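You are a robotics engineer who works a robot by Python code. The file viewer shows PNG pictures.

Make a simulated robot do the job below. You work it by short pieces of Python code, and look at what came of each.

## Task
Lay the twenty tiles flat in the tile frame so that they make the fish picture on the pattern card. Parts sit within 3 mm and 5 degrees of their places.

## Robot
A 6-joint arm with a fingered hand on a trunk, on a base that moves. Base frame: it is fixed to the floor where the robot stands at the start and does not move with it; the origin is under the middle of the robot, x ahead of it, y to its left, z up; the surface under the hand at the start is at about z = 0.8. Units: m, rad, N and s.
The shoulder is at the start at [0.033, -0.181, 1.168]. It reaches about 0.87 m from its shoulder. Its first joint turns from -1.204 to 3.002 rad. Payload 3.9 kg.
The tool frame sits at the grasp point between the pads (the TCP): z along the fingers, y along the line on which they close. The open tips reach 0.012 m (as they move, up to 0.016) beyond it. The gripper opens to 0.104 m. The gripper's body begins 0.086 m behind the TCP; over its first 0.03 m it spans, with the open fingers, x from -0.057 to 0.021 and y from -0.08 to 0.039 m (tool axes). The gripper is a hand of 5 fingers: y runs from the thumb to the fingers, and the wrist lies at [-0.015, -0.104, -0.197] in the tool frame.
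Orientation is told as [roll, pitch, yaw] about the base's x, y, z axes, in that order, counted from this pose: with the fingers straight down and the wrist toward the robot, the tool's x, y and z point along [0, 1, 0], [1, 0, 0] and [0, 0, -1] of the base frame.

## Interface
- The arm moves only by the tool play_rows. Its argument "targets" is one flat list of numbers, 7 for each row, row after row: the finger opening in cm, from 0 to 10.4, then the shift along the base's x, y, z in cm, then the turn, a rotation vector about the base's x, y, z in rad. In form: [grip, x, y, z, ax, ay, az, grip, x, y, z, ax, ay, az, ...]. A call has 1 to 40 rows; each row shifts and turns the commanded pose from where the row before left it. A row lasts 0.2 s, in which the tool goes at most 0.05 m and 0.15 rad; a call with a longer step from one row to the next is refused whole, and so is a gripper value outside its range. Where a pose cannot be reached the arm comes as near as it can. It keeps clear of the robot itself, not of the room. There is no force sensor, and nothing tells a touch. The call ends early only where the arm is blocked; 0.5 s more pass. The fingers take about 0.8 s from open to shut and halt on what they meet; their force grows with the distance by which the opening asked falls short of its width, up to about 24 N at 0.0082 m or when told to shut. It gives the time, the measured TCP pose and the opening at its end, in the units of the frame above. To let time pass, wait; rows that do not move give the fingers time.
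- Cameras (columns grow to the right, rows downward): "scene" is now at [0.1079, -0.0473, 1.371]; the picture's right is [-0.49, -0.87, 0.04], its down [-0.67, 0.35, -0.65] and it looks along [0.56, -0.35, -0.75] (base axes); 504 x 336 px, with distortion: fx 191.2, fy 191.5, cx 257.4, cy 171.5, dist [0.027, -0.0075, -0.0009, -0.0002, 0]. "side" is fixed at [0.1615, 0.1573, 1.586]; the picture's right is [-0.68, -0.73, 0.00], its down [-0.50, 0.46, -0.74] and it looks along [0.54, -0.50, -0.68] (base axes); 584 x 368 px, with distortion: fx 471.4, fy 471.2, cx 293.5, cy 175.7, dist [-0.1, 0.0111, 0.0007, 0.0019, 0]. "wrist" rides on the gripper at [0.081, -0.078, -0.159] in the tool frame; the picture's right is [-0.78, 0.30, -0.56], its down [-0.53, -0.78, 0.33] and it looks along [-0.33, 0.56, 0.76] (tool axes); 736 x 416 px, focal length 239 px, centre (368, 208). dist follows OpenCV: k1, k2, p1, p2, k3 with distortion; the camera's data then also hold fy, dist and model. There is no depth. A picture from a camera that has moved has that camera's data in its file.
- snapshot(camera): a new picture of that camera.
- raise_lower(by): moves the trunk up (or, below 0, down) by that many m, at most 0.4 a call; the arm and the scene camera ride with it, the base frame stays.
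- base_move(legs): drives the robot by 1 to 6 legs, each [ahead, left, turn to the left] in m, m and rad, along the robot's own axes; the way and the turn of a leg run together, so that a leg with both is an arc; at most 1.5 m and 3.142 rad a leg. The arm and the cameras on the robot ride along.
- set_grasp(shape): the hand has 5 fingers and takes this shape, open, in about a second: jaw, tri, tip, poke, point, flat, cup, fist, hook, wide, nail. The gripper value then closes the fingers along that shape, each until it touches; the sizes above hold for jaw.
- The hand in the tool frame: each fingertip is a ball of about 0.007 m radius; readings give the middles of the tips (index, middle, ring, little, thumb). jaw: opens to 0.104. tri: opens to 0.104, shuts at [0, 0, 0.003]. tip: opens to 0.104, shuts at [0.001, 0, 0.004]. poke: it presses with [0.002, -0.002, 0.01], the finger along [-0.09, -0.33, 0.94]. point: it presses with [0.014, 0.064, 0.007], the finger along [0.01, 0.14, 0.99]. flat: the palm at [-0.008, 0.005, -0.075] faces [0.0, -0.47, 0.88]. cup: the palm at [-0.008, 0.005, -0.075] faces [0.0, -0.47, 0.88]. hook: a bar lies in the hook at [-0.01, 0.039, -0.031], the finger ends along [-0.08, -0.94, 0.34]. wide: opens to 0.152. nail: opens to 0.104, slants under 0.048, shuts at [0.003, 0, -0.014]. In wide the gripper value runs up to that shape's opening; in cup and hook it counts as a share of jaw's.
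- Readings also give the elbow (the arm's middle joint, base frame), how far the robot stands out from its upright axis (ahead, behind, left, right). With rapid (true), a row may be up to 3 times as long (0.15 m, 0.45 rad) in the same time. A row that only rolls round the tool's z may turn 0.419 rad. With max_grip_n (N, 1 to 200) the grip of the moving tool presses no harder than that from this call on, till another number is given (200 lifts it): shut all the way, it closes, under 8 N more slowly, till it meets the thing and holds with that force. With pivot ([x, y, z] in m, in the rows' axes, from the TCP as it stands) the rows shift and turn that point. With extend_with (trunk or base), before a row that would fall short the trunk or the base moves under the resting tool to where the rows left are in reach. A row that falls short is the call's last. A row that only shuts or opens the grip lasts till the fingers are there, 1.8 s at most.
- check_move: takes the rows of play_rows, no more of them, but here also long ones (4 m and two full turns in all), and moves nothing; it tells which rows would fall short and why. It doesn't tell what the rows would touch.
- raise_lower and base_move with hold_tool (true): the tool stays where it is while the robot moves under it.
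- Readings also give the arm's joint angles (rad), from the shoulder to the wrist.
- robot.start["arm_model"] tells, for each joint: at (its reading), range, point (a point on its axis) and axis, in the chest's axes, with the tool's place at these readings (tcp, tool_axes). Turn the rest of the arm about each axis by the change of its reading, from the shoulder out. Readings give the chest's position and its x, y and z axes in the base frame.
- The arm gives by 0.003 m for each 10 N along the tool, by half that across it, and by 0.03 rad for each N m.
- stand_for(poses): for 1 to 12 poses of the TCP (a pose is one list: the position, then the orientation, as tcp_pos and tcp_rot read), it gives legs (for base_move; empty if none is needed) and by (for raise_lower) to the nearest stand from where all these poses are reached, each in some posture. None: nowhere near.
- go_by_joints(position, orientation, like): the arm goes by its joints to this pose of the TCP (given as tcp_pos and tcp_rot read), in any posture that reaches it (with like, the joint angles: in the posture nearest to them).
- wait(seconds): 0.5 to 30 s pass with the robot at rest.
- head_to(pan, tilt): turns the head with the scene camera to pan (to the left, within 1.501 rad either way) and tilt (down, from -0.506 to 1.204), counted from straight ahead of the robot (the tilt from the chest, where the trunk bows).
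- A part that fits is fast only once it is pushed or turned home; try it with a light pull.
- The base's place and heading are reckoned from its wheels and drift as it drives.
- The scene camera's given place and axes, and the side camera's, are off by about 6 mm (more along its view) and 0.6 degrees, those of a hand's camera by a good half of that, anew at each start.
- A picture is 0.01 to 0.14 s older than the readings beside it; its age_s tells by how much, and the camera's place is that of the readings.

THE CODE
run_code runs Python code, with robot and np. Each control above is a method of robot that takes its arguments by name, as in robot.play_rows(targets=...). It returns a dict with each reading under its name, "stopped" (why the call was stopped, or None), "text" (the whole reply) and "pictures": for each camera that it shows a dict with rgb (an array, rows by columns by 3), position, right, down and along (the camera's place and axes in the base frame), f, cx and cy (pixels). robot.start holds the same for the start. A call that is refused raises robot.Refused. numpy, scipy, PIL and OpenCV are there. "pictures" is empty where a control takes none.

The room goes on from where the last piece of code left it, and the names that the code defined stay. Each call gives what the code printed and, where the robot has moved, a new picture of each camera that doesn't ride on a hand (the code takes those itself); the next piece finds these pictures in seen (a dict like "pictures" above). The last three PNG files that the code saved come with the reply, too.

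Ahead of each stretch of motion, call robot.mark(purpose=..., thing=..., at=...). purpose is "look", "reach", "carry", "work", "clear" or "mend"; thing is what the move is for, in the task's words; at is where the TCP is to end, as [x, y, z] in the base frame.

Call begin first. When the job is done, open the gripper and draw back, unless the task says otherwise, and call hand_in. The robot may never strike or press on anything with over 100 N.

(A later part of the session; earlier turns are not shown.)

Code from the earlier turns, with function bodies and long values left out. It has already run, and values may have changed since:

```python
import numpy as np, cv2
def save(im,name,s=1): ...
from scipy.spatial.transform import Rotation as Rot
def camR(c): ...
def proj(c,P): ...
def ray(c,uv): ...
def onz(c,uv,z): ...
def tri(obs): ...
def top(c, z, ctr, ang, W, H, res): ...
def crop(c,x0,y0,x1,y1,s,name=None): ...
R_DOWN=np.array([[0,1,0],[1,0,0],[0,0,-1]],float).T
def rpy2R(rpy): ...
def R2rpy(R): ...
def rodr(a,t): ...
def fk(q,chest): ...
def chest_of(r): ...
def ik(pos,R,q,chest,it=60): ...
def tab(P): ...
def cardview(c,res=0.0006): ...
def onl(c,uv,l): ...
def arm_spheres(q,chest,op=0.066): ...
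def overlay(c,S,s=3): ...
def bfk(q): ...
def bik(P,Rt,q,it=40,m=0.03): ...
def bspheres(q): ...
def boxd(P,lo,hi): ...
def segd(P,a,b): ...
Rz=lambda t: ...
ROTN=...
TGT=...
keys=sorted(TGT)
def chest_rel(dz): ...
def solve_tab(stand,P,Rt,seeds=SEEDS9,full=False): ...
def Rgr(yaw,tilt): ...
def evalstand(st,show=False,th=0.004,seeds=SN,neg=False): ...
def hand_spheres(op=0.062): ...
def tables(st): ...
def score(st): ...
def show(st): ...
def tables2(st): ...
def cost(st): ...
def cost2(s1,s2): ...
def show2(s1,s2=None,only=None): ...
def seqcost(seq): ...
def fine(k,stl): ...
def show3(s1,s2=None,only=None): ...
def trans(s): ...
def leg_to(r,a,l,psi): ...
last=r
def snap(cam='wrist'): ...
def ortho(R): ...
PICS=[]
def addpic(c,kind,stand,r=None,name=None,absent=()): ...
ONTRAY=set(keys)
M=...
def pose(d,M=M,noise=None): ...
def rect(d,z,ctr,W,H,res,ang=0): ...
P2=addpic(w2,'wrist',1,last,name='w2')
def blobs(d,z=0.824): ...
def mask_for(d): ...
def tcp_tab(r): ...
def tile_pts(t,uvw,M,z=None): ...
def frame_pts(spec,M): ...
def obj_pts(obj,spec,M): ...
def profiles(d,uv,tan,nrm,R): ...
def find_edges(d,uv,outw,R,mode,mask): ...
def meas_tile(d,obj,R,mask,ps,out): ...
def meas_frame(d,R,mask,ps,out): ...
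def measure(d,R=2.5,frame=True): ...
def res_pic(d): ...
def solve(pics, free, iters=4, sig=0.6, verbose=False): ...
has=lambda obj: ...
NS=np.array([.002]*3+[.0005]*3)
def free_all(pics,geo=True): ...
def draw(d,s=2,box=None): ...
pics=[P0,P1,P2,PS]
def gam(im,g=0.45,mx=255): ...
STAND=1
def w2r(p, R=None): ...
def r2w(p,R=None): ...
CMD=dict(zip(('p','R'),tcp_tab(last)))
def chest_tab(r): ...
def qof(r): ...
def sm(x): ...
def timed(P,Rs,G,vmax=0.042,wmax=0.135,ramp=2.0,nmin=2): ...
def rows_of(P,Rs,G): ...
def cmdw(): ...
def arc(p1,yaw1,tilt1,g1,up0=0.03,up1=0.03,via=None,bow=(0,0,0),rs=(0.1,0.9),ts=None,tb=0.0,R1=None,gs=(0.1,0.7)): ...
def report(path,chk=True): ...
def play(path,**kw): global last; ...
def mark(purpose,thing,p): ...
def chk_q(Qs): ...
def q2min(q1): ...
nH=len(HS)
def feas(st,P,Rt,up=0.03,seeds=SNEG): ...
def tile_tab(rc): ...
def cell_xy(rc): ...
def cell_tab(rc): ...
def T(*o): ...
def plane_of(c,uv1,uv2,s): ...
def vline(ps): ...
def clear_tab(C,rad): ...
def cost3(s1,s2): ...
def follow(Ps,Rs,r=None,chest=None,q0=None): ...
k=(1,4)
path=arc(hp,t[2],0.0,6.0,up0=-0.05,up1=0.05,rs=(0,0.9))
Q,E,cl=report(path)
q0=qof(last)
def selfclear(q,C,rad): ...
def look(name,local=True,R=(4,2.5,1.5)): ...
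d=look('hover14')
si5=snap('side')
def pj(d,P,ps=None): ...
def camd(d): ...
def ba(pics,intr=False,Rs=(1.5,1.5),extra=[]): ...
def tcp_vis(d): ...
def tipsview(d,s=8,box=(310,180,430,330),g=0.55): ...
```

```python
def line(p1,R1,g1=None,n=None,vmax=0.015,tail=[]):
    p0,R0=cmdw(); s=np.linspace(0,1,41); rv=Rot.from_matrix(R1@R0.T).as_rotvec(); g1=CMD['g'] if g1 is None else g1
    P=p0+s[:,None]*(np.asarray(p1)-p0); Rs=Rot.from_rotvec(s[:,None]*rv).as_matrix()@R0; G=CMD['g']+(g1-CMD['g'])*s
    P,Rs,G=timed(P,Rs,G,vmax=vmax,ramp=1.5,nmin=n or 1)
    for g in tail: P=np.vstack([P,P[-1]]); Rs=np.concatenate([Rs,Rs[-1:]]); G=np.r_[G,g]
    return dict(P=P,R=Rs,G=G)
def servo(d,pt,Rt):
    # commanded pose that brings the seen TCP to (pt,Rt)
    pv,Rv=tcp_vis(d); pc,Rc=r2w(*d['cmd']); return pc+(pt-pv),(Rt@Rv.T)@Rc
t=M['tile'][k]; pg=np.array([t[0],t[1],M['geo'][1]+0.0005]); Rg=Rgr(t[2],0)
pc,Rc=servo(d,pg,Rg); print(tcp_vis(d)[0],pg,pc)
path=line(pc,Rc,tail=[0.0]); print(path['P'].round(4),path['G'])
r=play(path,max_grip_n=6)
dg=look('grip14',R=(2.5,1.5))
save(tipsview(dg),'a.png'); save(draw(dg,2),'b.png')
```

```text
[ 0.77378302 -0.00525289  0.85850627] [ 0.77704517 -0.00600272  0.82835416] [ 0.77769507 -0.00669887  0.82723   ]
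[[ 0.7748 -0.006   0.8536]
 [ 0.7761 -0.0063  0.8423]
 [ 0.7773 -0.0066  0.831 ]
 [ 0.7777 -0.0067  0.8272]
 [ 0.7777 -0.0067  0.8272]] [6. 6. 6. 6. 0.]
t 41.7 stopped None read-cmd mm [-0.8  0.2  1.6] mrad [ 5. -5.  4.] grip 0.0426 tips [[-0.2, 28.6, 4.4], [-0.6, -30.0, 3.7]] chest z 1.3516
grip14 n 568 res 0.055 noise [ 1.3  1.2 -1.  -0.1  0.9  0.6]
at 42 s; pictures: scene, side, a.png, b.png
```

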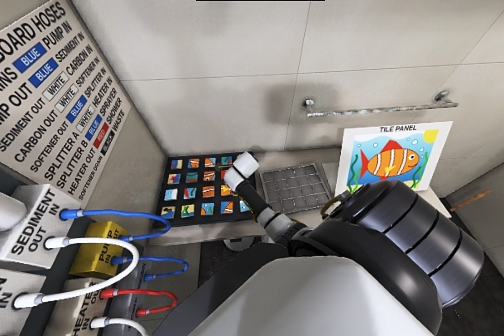

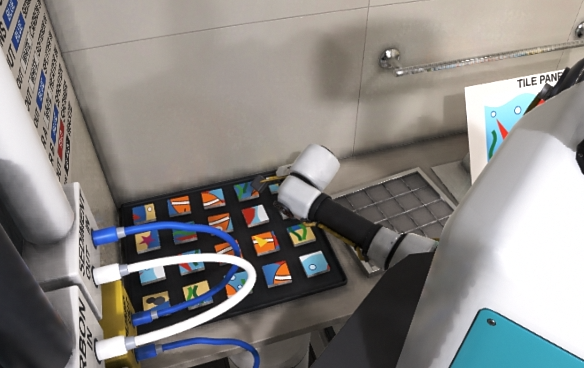

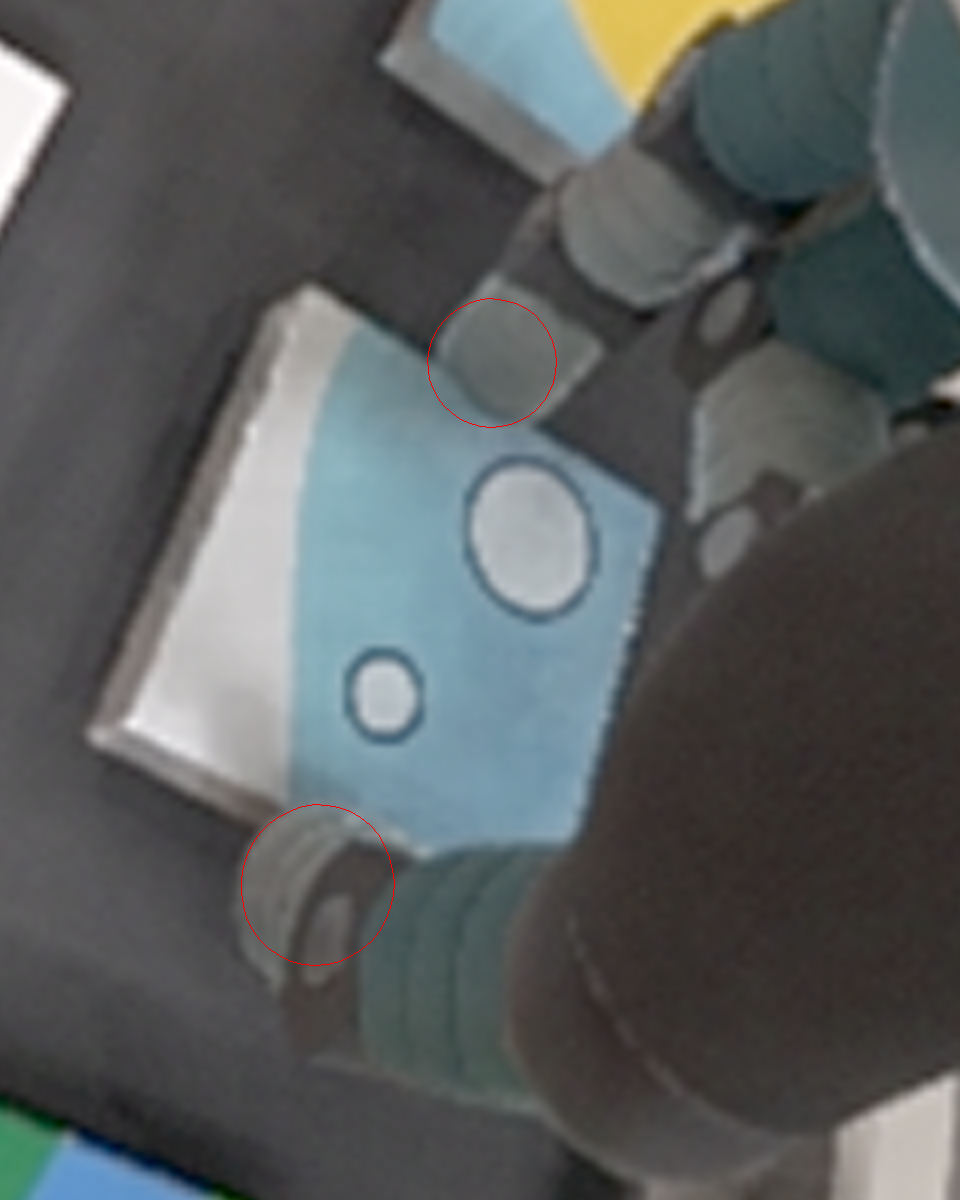

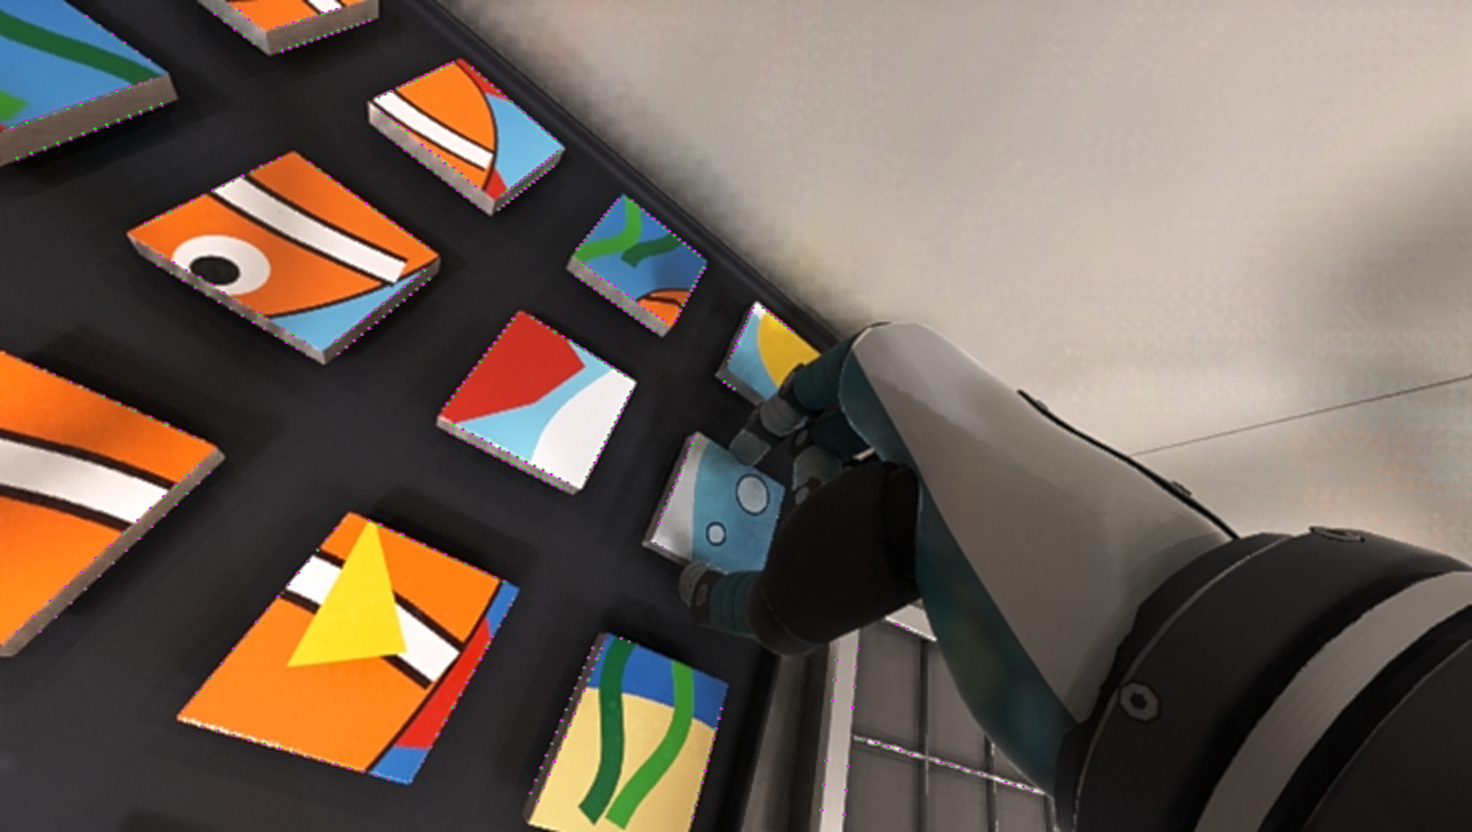

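```python
def held_pts(h,spec,pT,RT_,tilt):
    # h: [x,y,z of top centre in the level grasp frame, rotvec]; grasp frame: x,y as the tool's, z down, untilted
    s,_,th,_=M['geo']; L=np.c_[spec[:,0]*s/2,spec[:,1]*s/2,spec[:,2]*th]
    G=RT_@Rot.from_euler('y',-tilt).as_matrix()
    return pT+(h[:3]+L@Rot.from_rotvec(h[3:]).as_matrix().T)@G.T
def thumbmask(d):
    m=np.zeros((416,736),np.uint8)
    cv2.fillPoly(m,[np.array([(736,416),(520,416),(470,330),(380,332),(338,312),(336,283),(350,277),(364,283),(378,282),(381,268),(388,255),(393,246),(392,225),(400,215),(430,155),(736,155)],np.int32)],1)
    return m
def meas_held(d,h,tilt,R=2.0):
    pT,RT_=tcp_vis(d); ps=pose(d); mask=thumbmask(d); out=[]
    f=lambda sp:held_pts(h,np.array(sp,float),pT,RT_,tilt)
    for (su,sv),tt in (((1,0),np.linspace(-.85,.85,18)),((0,1),np.r_[np.linspace(-.88,-.5,5),np.linspace(.3,.88,7)]),((0,-1),np.linspace(.3,.88,7)),((-1,0),np.linspace(-.5,.88,12))):
        e=pj(d,f([[su-sv,sv+su,0],[su+sv,sv-su,0],[su,sv,0],[su,sv,1],[su*1.1,sv*1.1,0]]),ps)
        tn=(e[0]-e[1])/np.linalg.norm(e[0]-e[1]); nn=np.array([-tn[1],tn[0]]); nn*=np.sign(nn@(e[4]-e[2])); wpx=(e[3]-e[2])@nn
        L=[(0,'any',1.0,0)] if wpx<0.3 else [(0,'any',0.6,0),(1,'any',0.4,0)] if wpx>2.8 else [(0,'any',0.2,0)]
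        for w,mode,wt,bias in L:
            spec=np.c_[su+abs(sv)*tt,sv+abs(su)*tt,np.full(len(tt),w)]; uv=pj(d,f(spec),ps)
            ok,m,nr,b=find_edges(d,uv,nn[None],min(R,max(1.2,wpx*0.5)) if wpx>2.8 else R,mode,mask)
            if ok.sum()>=1: out.append(dict(spec=spec[ok],m=m[ok],n=nr[ok],w=wt*np.minimum(1,b[ok]/25),tag=(su,sv,w),sil=np.full(ok.sum(),float(wpx<0.3 or w==1))))
    return out
def fit_held(d,h0,sig,tilt,Rs=(3,2,1.5),bias=None,hinit=None):
    h=np.array(h0 if hinit is None else hinit,float); pT,RT_=tcp_vis(d); ps=pose(d); bias=M['geo'][3] if bias is None else bias
    for R in Rs:
        o=meas_held(d,h,tilt,R); cat=lambda k:np.concatenate([x[k] for x in o]); sp,m,n,w,sil=[cat(k) for k in ('spec','m','n','w','sil')]
        fr=lambda x:(np.sum((pj(d,held_pts(x,sp,pT,RT_,tilt),ps)-m)*n,1)+bias*sil)
        for _ in range(5):
            r0=fr(h); J=np.array([(fr(h+np.eye(6)[i]*1e-5)-r0)/1e-5 for i in range(6)]).T; W=w**2/(1+(r0*w/0.3)**2)/0.4**2
            H=J.T@(J*W[:,None])+np.diag(1/np.array(sig)**2); h=h-np.linalg.solve(H,J.T@(W*r0)+(h-h0)/np.array(sig)**2)
    r0=fr(h); ix=np.cumsum([0]+[len(x['w']) for x in o]); d['held']=(h,tilt,sp,m)
    return h,{x['tag']:(len(x['w']),round(float(np.median(r0[ix[i]:ix[i+1]])),2)) for i,x in enumerate(o)}
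def held_from_world(d,c,yaw,tilt):
    pT,RT_=tcp_vis(d); G=RT_@Rot.from_euler('y',-tilt).as_matrix()
    return np.r_[G.T@(c-pT),Rot.from_matrix(G.T@Rz(yaw)@R_DOWN).as_rotvec()]
def held_world(d,h,tilt):
    pT,RT_=tcp_vis(d); G=RT_@Rot.from_euler('y',-tilt).as_matrix(); R=G@Rot.from_rotvec(h[3:]).as_matrix()
    return pT+G@h[:3],R
def heldview(d,s=8,box=(305,185,425,320),g=0.6):
    im=cv2.resize(gam(d['rgb'],g),None,fx=s,fy=s,interpolation=cv2.INTER_CUBIC).copy()
    if 'held' in d:
        h,tilt,sp,m=d['held']; pT,RT_=tcp_vis(d)
        for u,mm in zip(pj(d,held_pts(h,sp,pT,RT_,tilt)),m):
            cv2.circle(im,tuple(((u+.5)*s).astype(int)),2,(0,255,0),-1); cv2.circle(im,tuple(((mm+.5)*s).astype(int)),1,(255,0,255),-1)
    return im[box[1]*s:box[3]*s,box[0]*s:box[2]*s]
ONTRAY.discard(k); dg['ontray'].discard(k); measure(dg,1.5); solve([dg],[(dg['noise'],np.zeros(6),NS*2,lambda d:True)],2); pics.append(dg)
h0=held_from_world(dg,np.r_[t[:2],M['geo'][1]],t[2],0); print('as on tray',(h0*1e3).round(1))
hg,info=fit_held(dg,h0,[.003,.003,.0001,.002,.002,.05],0); print('gripped',(hg*1e3).round(1),info)
hg2,info=fit_held(dg,h0,[.003,.003,.003,.1,.1,.05],0); print('gripped free',(hg2*1e3).round(1),info)
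mark('carry','tile with two bubbles and white wave',cell_tab(TGT[k]))
pc,Rc=cmdw(); r=play(line(pc+[0,0,0.02],Rc,vmax=0.012))
dl=look('lift14',R=(2.5,1.5))
hl,info=fit_held(dl,hg,[.003,.003,.003,.1,.1,.05],0); print('lifted',(hl*1e3).round(1),info)
save(np.hstack([heldview(dg),heldview(dl)]),'a.png'); save(draw(dl,2),'b.png')
```

```text
as on tray [-0.4  0.2  1.5  1.9 -3.3  1.9]
gripped [ -0.3  -1.7   1.5   1.2  -3.5 -10.1] {(1, 0, 0): (18, -0.05), (1, 0, 1): (18, -0.02), (0, 1, 0): (12, -0.12), (0, -1, 0): (7, -0.57), (0, -1, 1): (5, -0.27), (-1, 0, 0): (3, -0.24)}
gripped free [ -0.5   0.2   1.5 111.9 -41.8  23. ] {(1, 0, 0): (18, 0.12), (1, 0, 1): (18, -0.25), (0, 1, 0): (12, 0.01), (0, -1, 0): (4, -0.17), (0, -1, 1): (7, 0.25), (-1, 0, 0): (4, -0.09)}
t 43.0 stopped None read-cmd mm [-0.8  0.2  1.8] mrad [ 5. -5.  4.] grip 0.0426 tips [[-0.2, 28.6, 4.4], [-0.6, -30.0, 3.7]] chest z 1.3516
lift14 n 593 res 0.065 noise [-1.8  1.7 -2.3 -0.  -1.4  0.4]
lifted [ -1.2  -2.4   1.5 -18.1   8.3 -14.8] {(1, 0, 0): (1, -0.07), (1, 0, 1): (18, 0.02), (0, 1, 0): (12, -0.03), (0, -1, 0): (5, -0.01), (0, -1, 1): (5, 0.05)}
at 43 s; pictures: scene, side, a.png, b.png
```

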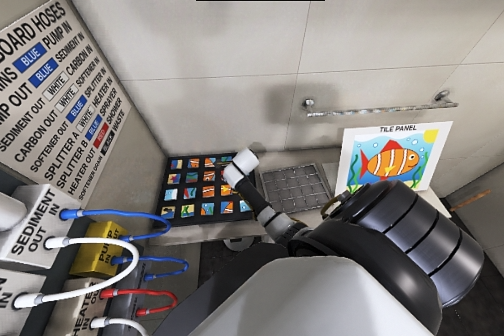

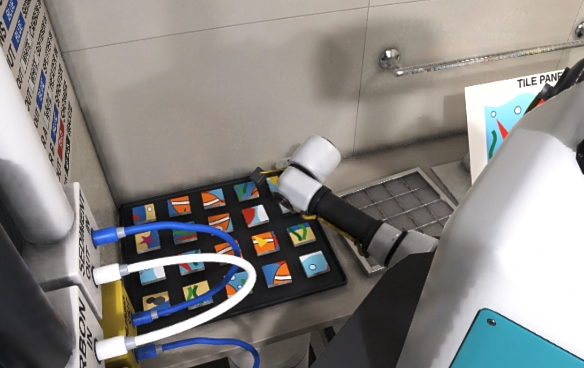

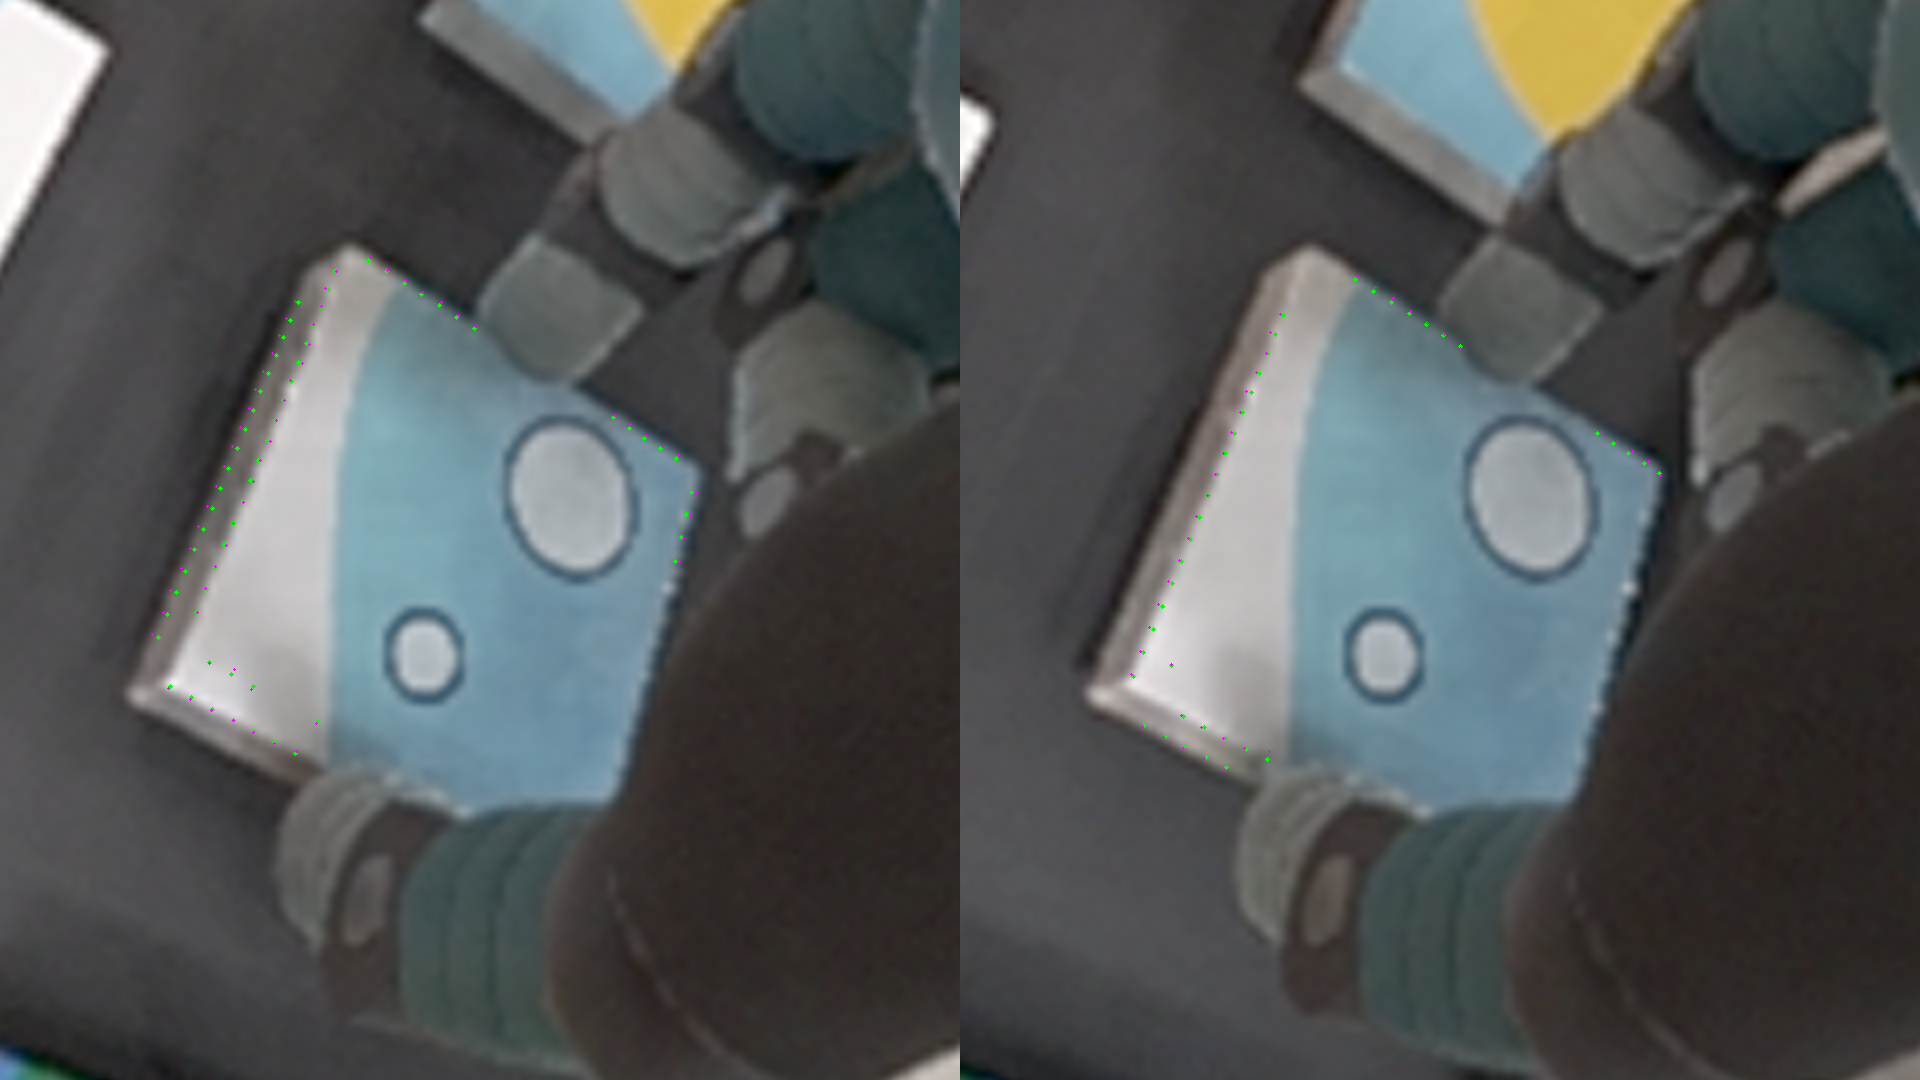

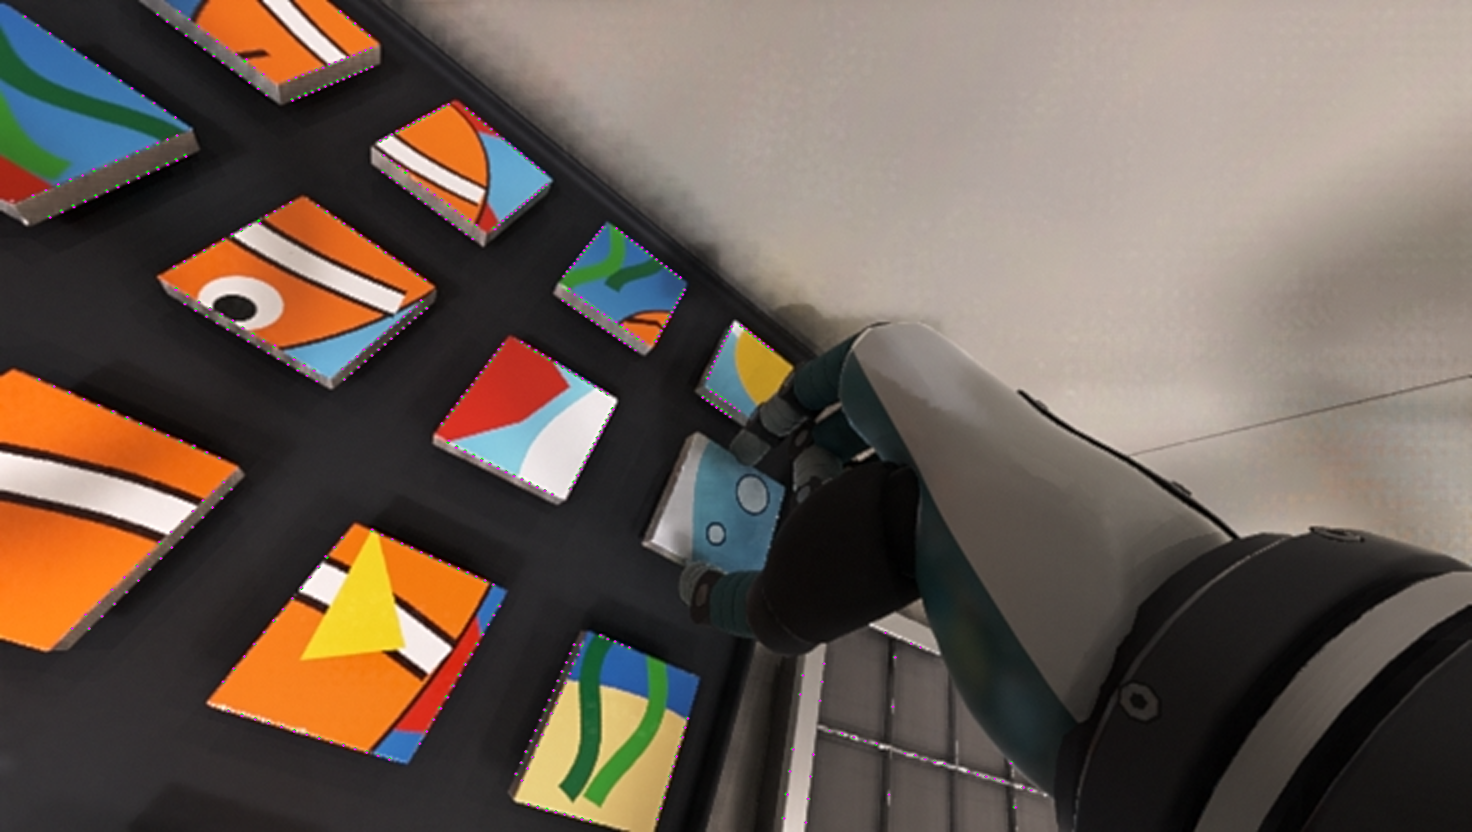

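```python
NG=96; GS=np.linspace(-1,1,NG); GU,GV=np.meshgrid(GS,GS,indexing='ij')
def grid_uv(d,c,R,ps=None):
    s=M['geo'][0]/2; P=c+(GU*s)[...,None]*R[:,0]+(GV*s)[...,None]*R[:,1]; return pj(d,P,ps).astype(np.float32)
def samp(d,uv): return cv2.remap(d['im'],uv[...,0],uv[...,1],cv2.INTER_CUBIC,borderMode=cv2.BORDER_REPLICATE)
def vis_w(d,uv,mask):
    return (cv2.remap((1-mask).astype(np.float32),uv[...,0],uv[...,1],cv2.INTER_LINEAR,borderValue=0)>0.99).astype(np.float32)
TEX={}
def make_tex(k,pics):
    acc=np.zeros((NG,NG,3)); ws=np.zeros((NG,NG)); t=M['tile'][k]; c=np.r_[t[:2],M['geo'][1]]; R=Rz(t[2]); L=[]
    for d in pics:
        if d['kind']!='wrist' or k not in d['ontray']: continue
        ps=pose(d)
        if (c-ps[0])@ps[1][:,2]<0.06: continue
        uv=grid_uv(d,c,R,ps); w=vis_w(d,uv,mask_for(d))
        if w.mean()<0.97: 
            if w.mean()<0.5: continue
        J=np.array([uv[-1,NG//2]-uv[0,NG//2],uv[NG//2,-1]-uv[NG//2,0]]); sv=np.linalg.svd(J)[1]; q=min(sv[1],60)**5
        im=np.log(np.maximum(samp(d,uv),0)+15); L.append((q,im,w))
    ref=max([x for x in L if x[2].mean()>0.97],key=lambda x:x[0])[1]
    for q,im,w in L:
        w=cv2.GaussianBlur(cv2.erode(w,np.ones((7,7))),(0,0),2)*w; m=w>0
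        if m.sum()<100: continue
        im=im+np.median((ref-im)[m],0); acc+=q*w[...,None]*im; ws+=q*w
    TEX[k]=(acc/np.maximum(ws,1e-9)[...,None]).astype(np.float32); return TEX[k]
INNER=((np.abs(GU)<0.935)&(np.abs(GV)<0.935)).astype(np.float32)
def bp(L,w,s1,s2=7):
    f=lambda s:cv2.GaussianBlur(L*w[...,None],(0,0),s)/np.maximum(cv2.GaussianBlur(w,(0,0),s),1e-3)[...,None]
    return f(s1)-f(s2)
def fit_tex(d,k,c,R,sig,mask,scales=(5,3,1.6,1.3),init=None):
    # x: world shift and world rotation of the tile about its top centre
    ps=pose(d); x=np.zeros(6) if init is None else np.array(init,float); sig=np.array(sig,float)
    get=lambda x:(c+x[:3],Rot.from_rotvec(x[3:]).as_matrix()@R)
    for s1 in scales:
        w=vis_w(d,grid_uv(d,*get(x),ps),mask)*INNER; s2=max(6,2.5*s1); T=bp(TEX[k],w,s1,s2); m=w>0
        if m.sum()<300: return c,R,dict(x=x,sd=sig,vis=0,ncc=0,H=np.diag(1/sig**2))
        f=lambda x:bp(np.log(np.maximum(samp(d,grid_uv(d,*get(x),ps)),0)+15),w,s1,s2)[m].ravel()
        Tm=T[m].ravel()
        for it in range(4):
            I=f(x); g=(I@Tm)/(Tm@Tm); r=I-g*Tm; e=np.array([1e-4]*3+[3e-3]*3)
            J=np.array([(f(x+np.eye(6)[i]*e[i])-f(x-np.eye(6)[i]*e[i]))/(2*e[i]) for i in range(6)]).T
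            J=J-np.outer(Tm,Tm@J)/(Tm@Tm)
            sc=max(0.012,2.5*np.median(np.abs(r))); W=1/(1+(r/(3*sc))**2)/sc**2/(3*4*np.pi*max(s1,2)**2)
            H=J.T@(J*W[:,None])+np.diag(1/sig**2); x=x-np.linalg.solve(H,J.T@(W*r)+x/sig**2)
    I=f(x); return (*get(x),dict(x=x,sd=np.sqrt(np.diag(np.linalg.inv(H))),vis=round(float(m.mean()),2),ncc=round(float(I@Tm/np.linalg.norm(I)/np.linalg.norm(Tm)),3),H=H))
def inhand(d,c,R): pT,RT_=tcp_vis(d); return RT_.T@(c-pT),RT_.T@R
def outhand(d,hc,hR): pT,RT_=tcp_vis(d); return pT+RT_@hc,RT_@hR
def fmt(i): return f"x {(i['x']*1e3).round(1)} sd {(i['sd']*1e3).round(1)} vis {i['vis']} ncc {i['ncc']}"
dl['ontray'].discard(k); pics.append(dl); sd=ba(pics)
for kk in keys: make_tex(kk,pics)
t=M['tile'][k]; c0_,R0_=np.r_[t[:2],M['geo'][1]],Rz(t[2])
for dd,mk in ((d,mask_for(d)),(dg,thumbmask(dg))):
    for sig in ([.003,.003,.00005,.001,.001,.05],[.003,.003,.003,.1,.1,.05]):
        c,R,i=fit_tex(dd,k,c0_,R0_,sig,mk); print(dd['name'],fmt(i),'inhand',(inhand(dd,c,R)[0]*1e3).round(1))
HC,HR=inhand(dg,c,R); c,R,i=fit_tex(dl,k,*outhand(dl,HC,HR),[.003,.003,.003,.1,.1,.05],thumbmask(dl)); print('lift',fmt(i))
def tex8(k): return np.clip(np.exp(TEX[k])-15,0,255).astype(np.uint8)[::-1,::-1]
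mos=np.zeros((4*(NG+4),5*(NG+4),3),np.uint8)
for kk in keys:
    rr,cc=TGT[kk]; mos[rr*(NG+4):rr*(NG+4)+NG,cc*(NG+4):cc*(NG+4)+NG]=np.rot90(tex8(kk),ROTN[kk])
save(mos,'a.png',2.5)
```

```text
geo [ 47.74 827.37   8.21   0.35] sd z 2.53 ext [ 2.2  0.3  2.   0.1 -0.1  2.2] pix [-0.47 -0.05] [1.0005] stand {0: array([ 1.8,  1.2, -3.9]), 1: array([0., 0., 0.])}
frame [ 685.2  -227.5   104.3    50.79   -0.69   11.94  821.37  819.49] zp [0.826]
  w0 837 0.049 [ 0.3 -0.6  0.1  0.  -0.   0. ]
  w1 838 0.05 [ 0.  -0.8 -0.1 -0.   0.   0.1]
  w2 1000 0.057 [ 0.7  0.4  0.6  0.1  0.1 -0. ]
  si0 510 0.048 [0. 0. 0. 0. 0. 0.]
  hover14 638 0.056 [-0.1 -0.1  1.  -0.   0.1 -0.4]
  grip14 553 0.058 [ 1.3  0.3 -0.2 -0.   1.   0.2]
  lift14 605 0.06 [-1.5  0.9 -1.4  0.  -1.2  0.1]
hover14 x [ 0. -0.  0.  0.  0.  0.] sd [0.  0.  0.  0.9 0.9 1.3] vis 0.7 ncc 0.996 inhand [-1.2  3.4 30.8]
hover14 x [-0.   0.   0.1  0.7  0.9 -0.2] sd [0.1 0.1 0.3 4.4 3.4 1.4] vis 0.7 ncc 0.996 inhand [-1.1  3.3 30.7]
grip14 x [-2.  -0.1  0.  -0.1 -0.1  5.7] sd [0.1 0.1 0.  1.  1.  4.7] vis 0.76 ncc 0.926 inhand [-0.6 -1.6  1.6]
grip14 x [-2.7  0.6  1.3  0.5  0.2  5.3] sd [ 0.4  0.5  1.  15.1 11.2  5.2] vis 0.75 ncc 0.93 inhand [ 0.1 -2.2  0.4]
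lift x [-0.9  2.7  0.8 11.   0.9  0.7] sd [ 0.5  0.5  1.  15.1 12.3  5.9] vis 0.75 ncc 0.927
at 43 s; pictures: a.png
```

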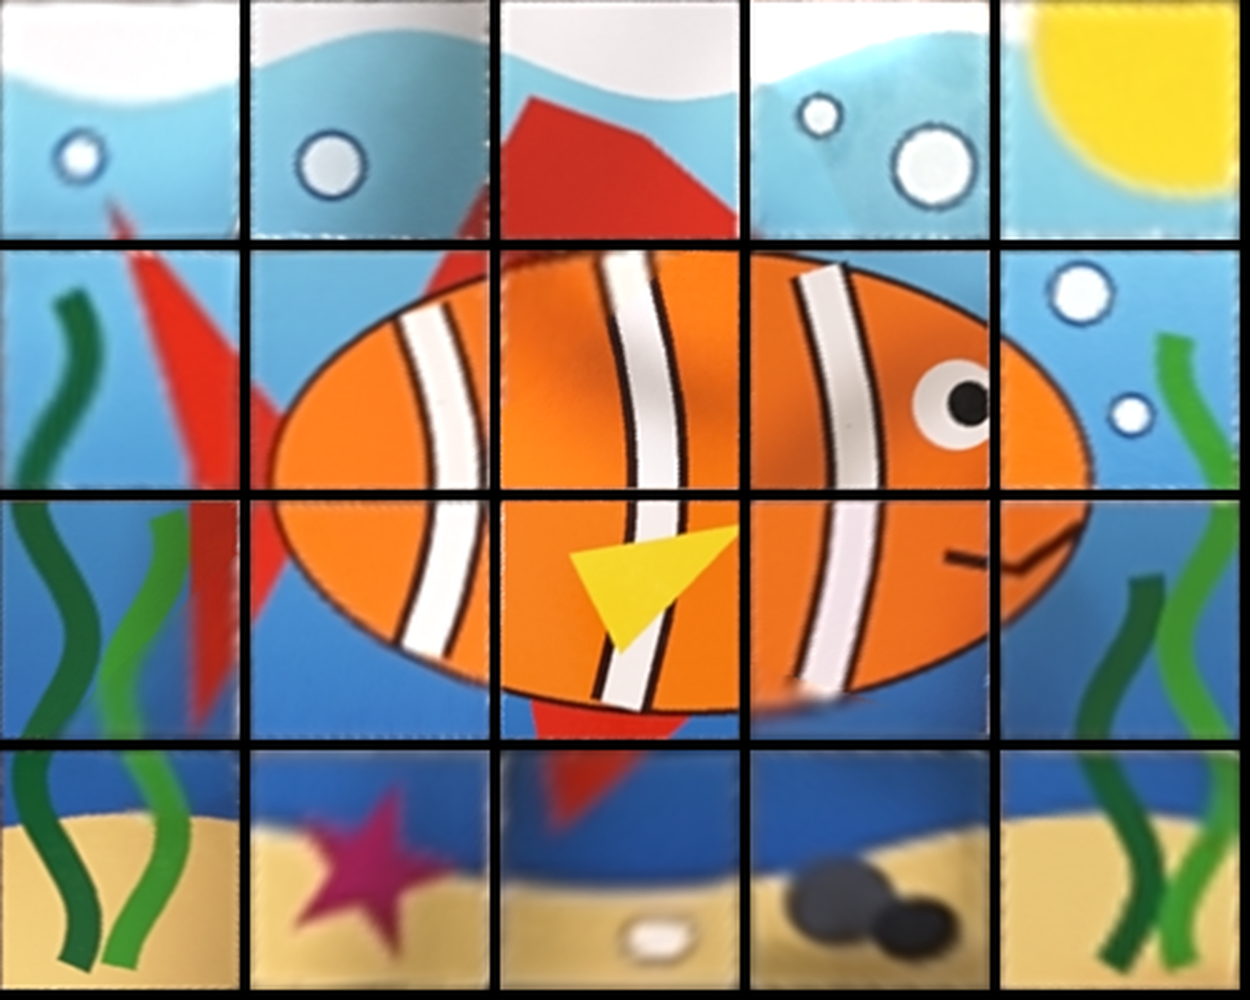

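```python
E=[]
for dd in PICS:
    if dd['kind']=='wrist':
        rr=dd['r'] or robot.start; pt,Rt=tcp_tab(rr); E.append((Rt.T@(dd['p']-pt),Rt.T@dd['R'])); print(dd['name'],(E[-1][0]*1e3).round(1))
CAMp=np.array([0.0808,-0.0781,-0.1592]); CAMR=ortho(np.mean([e[1] for e in E],0)); print(np.mean([e[0] for e in E],0),CAMR.T)
print([(Rot.from_matrix(CAMR.T@e[1]).as_rotvec()*1e3).round(1) for e in E])
TCPinCAM=-CAMR.T@CAMp
def tcp_nom(d): R=d['R']@CAMR.T; return d['p']-R@CAMp,R
def tcp_vis(d):
    pt,Rt=tcp_nom(d); n=d['noise']; Rn=Rot.from_rotvec(n[:3]).as_matrix(); p=pt+n[3:]; R=Rn@Rt
    s=M['stand'][d['stand']]; Rs=Rz(s[2]); c0=np.array([0.2,0,0]); return c0+Rs@(p-c0)+np.r_[s[:2],0],Rs@R
def avg_read(d):
    if d['r'] is None or d.get('avg'): return
    p1,R1=tcp_nom(d); p2,R2=tcp_tab(d['r']); p=(p1+p2)/2; R=ortho(R1+R2); d['p']=p+R@CAMp; d['R']=R@CAMR; d['avg']=True
def look(name,R=(4,2.5,1.5),held=False):
    d=addpic(snap(),'wrist',STAND,last,name=name); d['cmd']=(CMD['p'].copy(),CMD['R'].copy()); avg_read(d)
    if held:
        m=np.zeros((416,736),np.uint8); cv2.fillPoly(m,[np.array([(345,208),(400,235),(400,300),(340,290),(314,274)],np.int32)],1); d['xmask']=m
    for rr in R:
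        measure(d,rr); solve([d],[(d['noise'],np.zeros(6),NS*1.5,lambda d:True)],2)
    pv,Rv=tcp_vis(d); pc,Rc=cmdw()
    print(name,'n',len(res_pic(d)),'res',np.median(np.abs(res_pic(d))).round(3),'noise',(d['noise']*1000).round(1),'vis-cmd',((pv-pc)*1e3).round(1),(Rot.from_matrix(Rv@Rc.T).as_rotvec()*1e3).round(1))
    return d
for dd in pics:
    if dd['kind']=='wrist':
        ps0=pose(dd); avg_read(dd)
        for rr in (3,1.5): measure(dd,rr); solve([dd],[(dd['noise'],np.zeros(6),NS*1.5,lambda d:True)],2)
sd=ba(pics)
for kk in keys: make_tex(kk,pics)
t=M['tile'][k]; c0_,R0_=np.r_[t[:2],M['geo'][1]],Rz(t[2])
c,R,i=fit_tex(dg,k,c0_,R0_,[.003,.003,.0005,.005,.005,.05],thumbmask(dg)); print(fmt(i)); HC,HR=inhand(dg,c,R); print(HC*1e3)
c,R,i=fit_tex(dl,k,*outhand(dl,HC,HR),[.003,.003,.003,.1,.1,.05],thumbmask(dl)); print('lift',fmt(i))
for dd in (d,dg,dl): pv,Rv=tcp_vis(dd); pc,Rc=r2w(*dd['cmd']); print(((pv-pc)*1e3).round(1),(Rot.from_matrix(Rv@Rc.T).as_rotvec()*1e3).round(1))
def tcp_for(k,z,cell=None):
    Rt=Rz(M['frame'][2]+ROTN[k]*np.pi/2+0); 
    Rt=Rz(M['frame'][2]+ROTN[k]*np.pi/2); RT_=Rt@HR.T; c=np.r_[cell_xy(cell or TGT[k]),z]
    return c-RT_@HC,RT_
pp,Rp=tcp_for(k,0.8385); print(pp)
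path=arc(pp,M['frame'][2]-np.pi/2,0,0,up0=0.02,up1=0.04,R1=Rp); Q,E,cl=report(path); print(path['P'].round(3))
```

```text
w0 [  80.5  -78.9 -159.2]
w1 [  80.7  -79.2 -159.6]
w2 [  82.6  -79.1 -159.3]
hover14 [  81.3  -78.5 -159.7]
grip14 [  81.1  -78.4 -158.9]
lift14 [  82.8  -79.2 -159.1]
[ 0.08145819 -0.07888311 -0.15929746] [[-0.77600634  0.29475783 -0.55761276]
 [-0.53409492 -0.77735249  0.33236382]
 [-0.33549483  0.55573458  0.76065912]]
[array([ 0.3, -1.9,  0.1]), array([ 0.4, -2.8,  0.6]), array([1.3, 0.6, 0.3]), array([-2.3,  1.8,  0.3]), array([-1.2,  2.2, -1.1]), array([ 1.5,  0.1, -0.2])]
geo [ 47.74 827.31   8.21   0.35] sd z 2.53 ext [ 2.3  0.4  1.6 -0.1 -0.7  2.4] pix [-0.47 -0.05] [1.0005] stand {0: array([ 2.4,  0.6, -3.9]), 1: array([0., 0., 0.])}
frame [ 686.21 -227.39  104.8    50.8    -0.7    11.94  821.27  819.4 ] zp [0.826]
  w0 840 0.048 [ 0.4 -0.5  0.1  0.  -0.   0. ]
  w1 840 0.05 [ 0.1 -0.7 -0.1 -0.   0.   0. ]
  w2 1000 0.054 [1.2 0.4 0.9 0.  0.1 0. ]
  si0 511 0.047 [0. 0. 0. 0. 0. 0.]
  hover14 639 0.051 [-0.5  0.3  0.1 -0.  -0.2 -0.2]
  grip14 553 0.055 [ 0.5  0.4 -0.3  0.1  0.6  0.1]
  lift14 606 0.06 [-1.   0.6 -0.8 -0.1 -0.5 -0. ]
x [-2.2  0.1  0.4 -1.6 -2.   6.6] sd [0.2 0.2 0.4 4.6 4.4 4.8] vis 0.75 ncc 0.928
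[ 0.25793042 -0.89677149  1.15898674]
lift x [-0.4  0.4  0.7  1.2 -1.3  0.5] sd [ 0.5  0.5  1.  15.3 12.2  5.9] vis 0.75 ncc 0.927
[-1.   0.6  1.3] [ 1.6 -2.3 -0.3]
[-0.8  0.7  1.6] [ 4.  -4.9  3. ]
[-1.4  0.7  1.7] [ 4.  -5.4  3.3]
[ 0.76713666 -0.27086118  0.83965878]
rows 14 ikerr 0.0002 dq 0.13 clear {'back': 46, 'left': 272, 'hose': 172, 'rail': 76, 'card': 77, 'table': 129, 'q2': 155, 'cam': 22} qend [ 0.11  0.47  1.31 -0.12 -1.7   1.95] margin [1.23 0.51 0.93 2.5  0.26 1.06]
every row is in reach
fingertips at the last pose, as now bent (base frame): [[0.571, -0.594, 0.838], [0.573, -0.563, 0.901], [0.558, -0.555, 0.907], [0.547, -0.55, 0.913], [0.59, -0.539, 0.839]]
[[ 0.777 -0.015  0.853]
 [ 0.776 -0.039  0.859]
 [ 0.775 -0.062  0.862]
 [ 0.775 -0.082  0.864]
 [ 0.774 -0.102  0.865]
 [ 0.773 -0.121  0.866]
 [ 0.772 -0.14   0.866]
 [ 0.772 -0.159  0.866]
 [ 0.771 -0.178  0.865]
 [ 0.77  -0.197  0.864]
 [ 0.769 -0.218  0.862]
 [ 0.768 -0.241  0.858]
 [ 0.767 -0.266  0.848]
 [ 0.767 -0.271  0.84 ]]
at 43 s; pictures: scene, side
```

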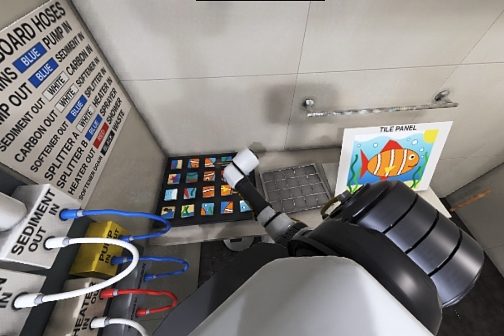

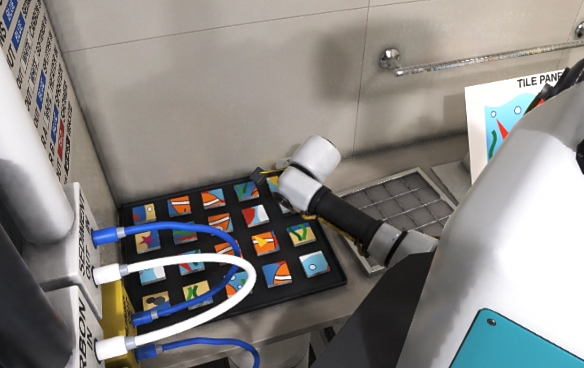

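```python
r=play(path)
dh=look('over03',held=True)
c,R,i=fit_tex(dh,k,*outhand(dh,HC,HR),[.003,.003,.003,.1,.1,.05],thumbmask(dh)); print(fmt(i))
save(draw(dh,2),'a.png'); crop(dh,220,130,440,350,6,'b.png')
```

```text
t 46.2 stopped None read-cmd mm [-2.7  0.4  2.5] mrad [3. 5. 2.] grip 0.0422 tips [[-0.2, 28.6, 4.4], [-0.6, -30.0, 3.7]] chest z 1.3518
over03 n 92 res 0.051 noise [ 0.6  0.3  0.6 -1.7  0.6  0.5] vis-cmd [-3.8  1.   2.3] [4.1 5.1 2.3]
x [  0.1   0.4  -1.4 119.6  84.  -18.3] sd [ 0.8  0.9  1.8 30.9 38.4 19.5] vis 0.76 ncc 0.448
at 46 s; pictures: scene, side, a.png, b.png
```

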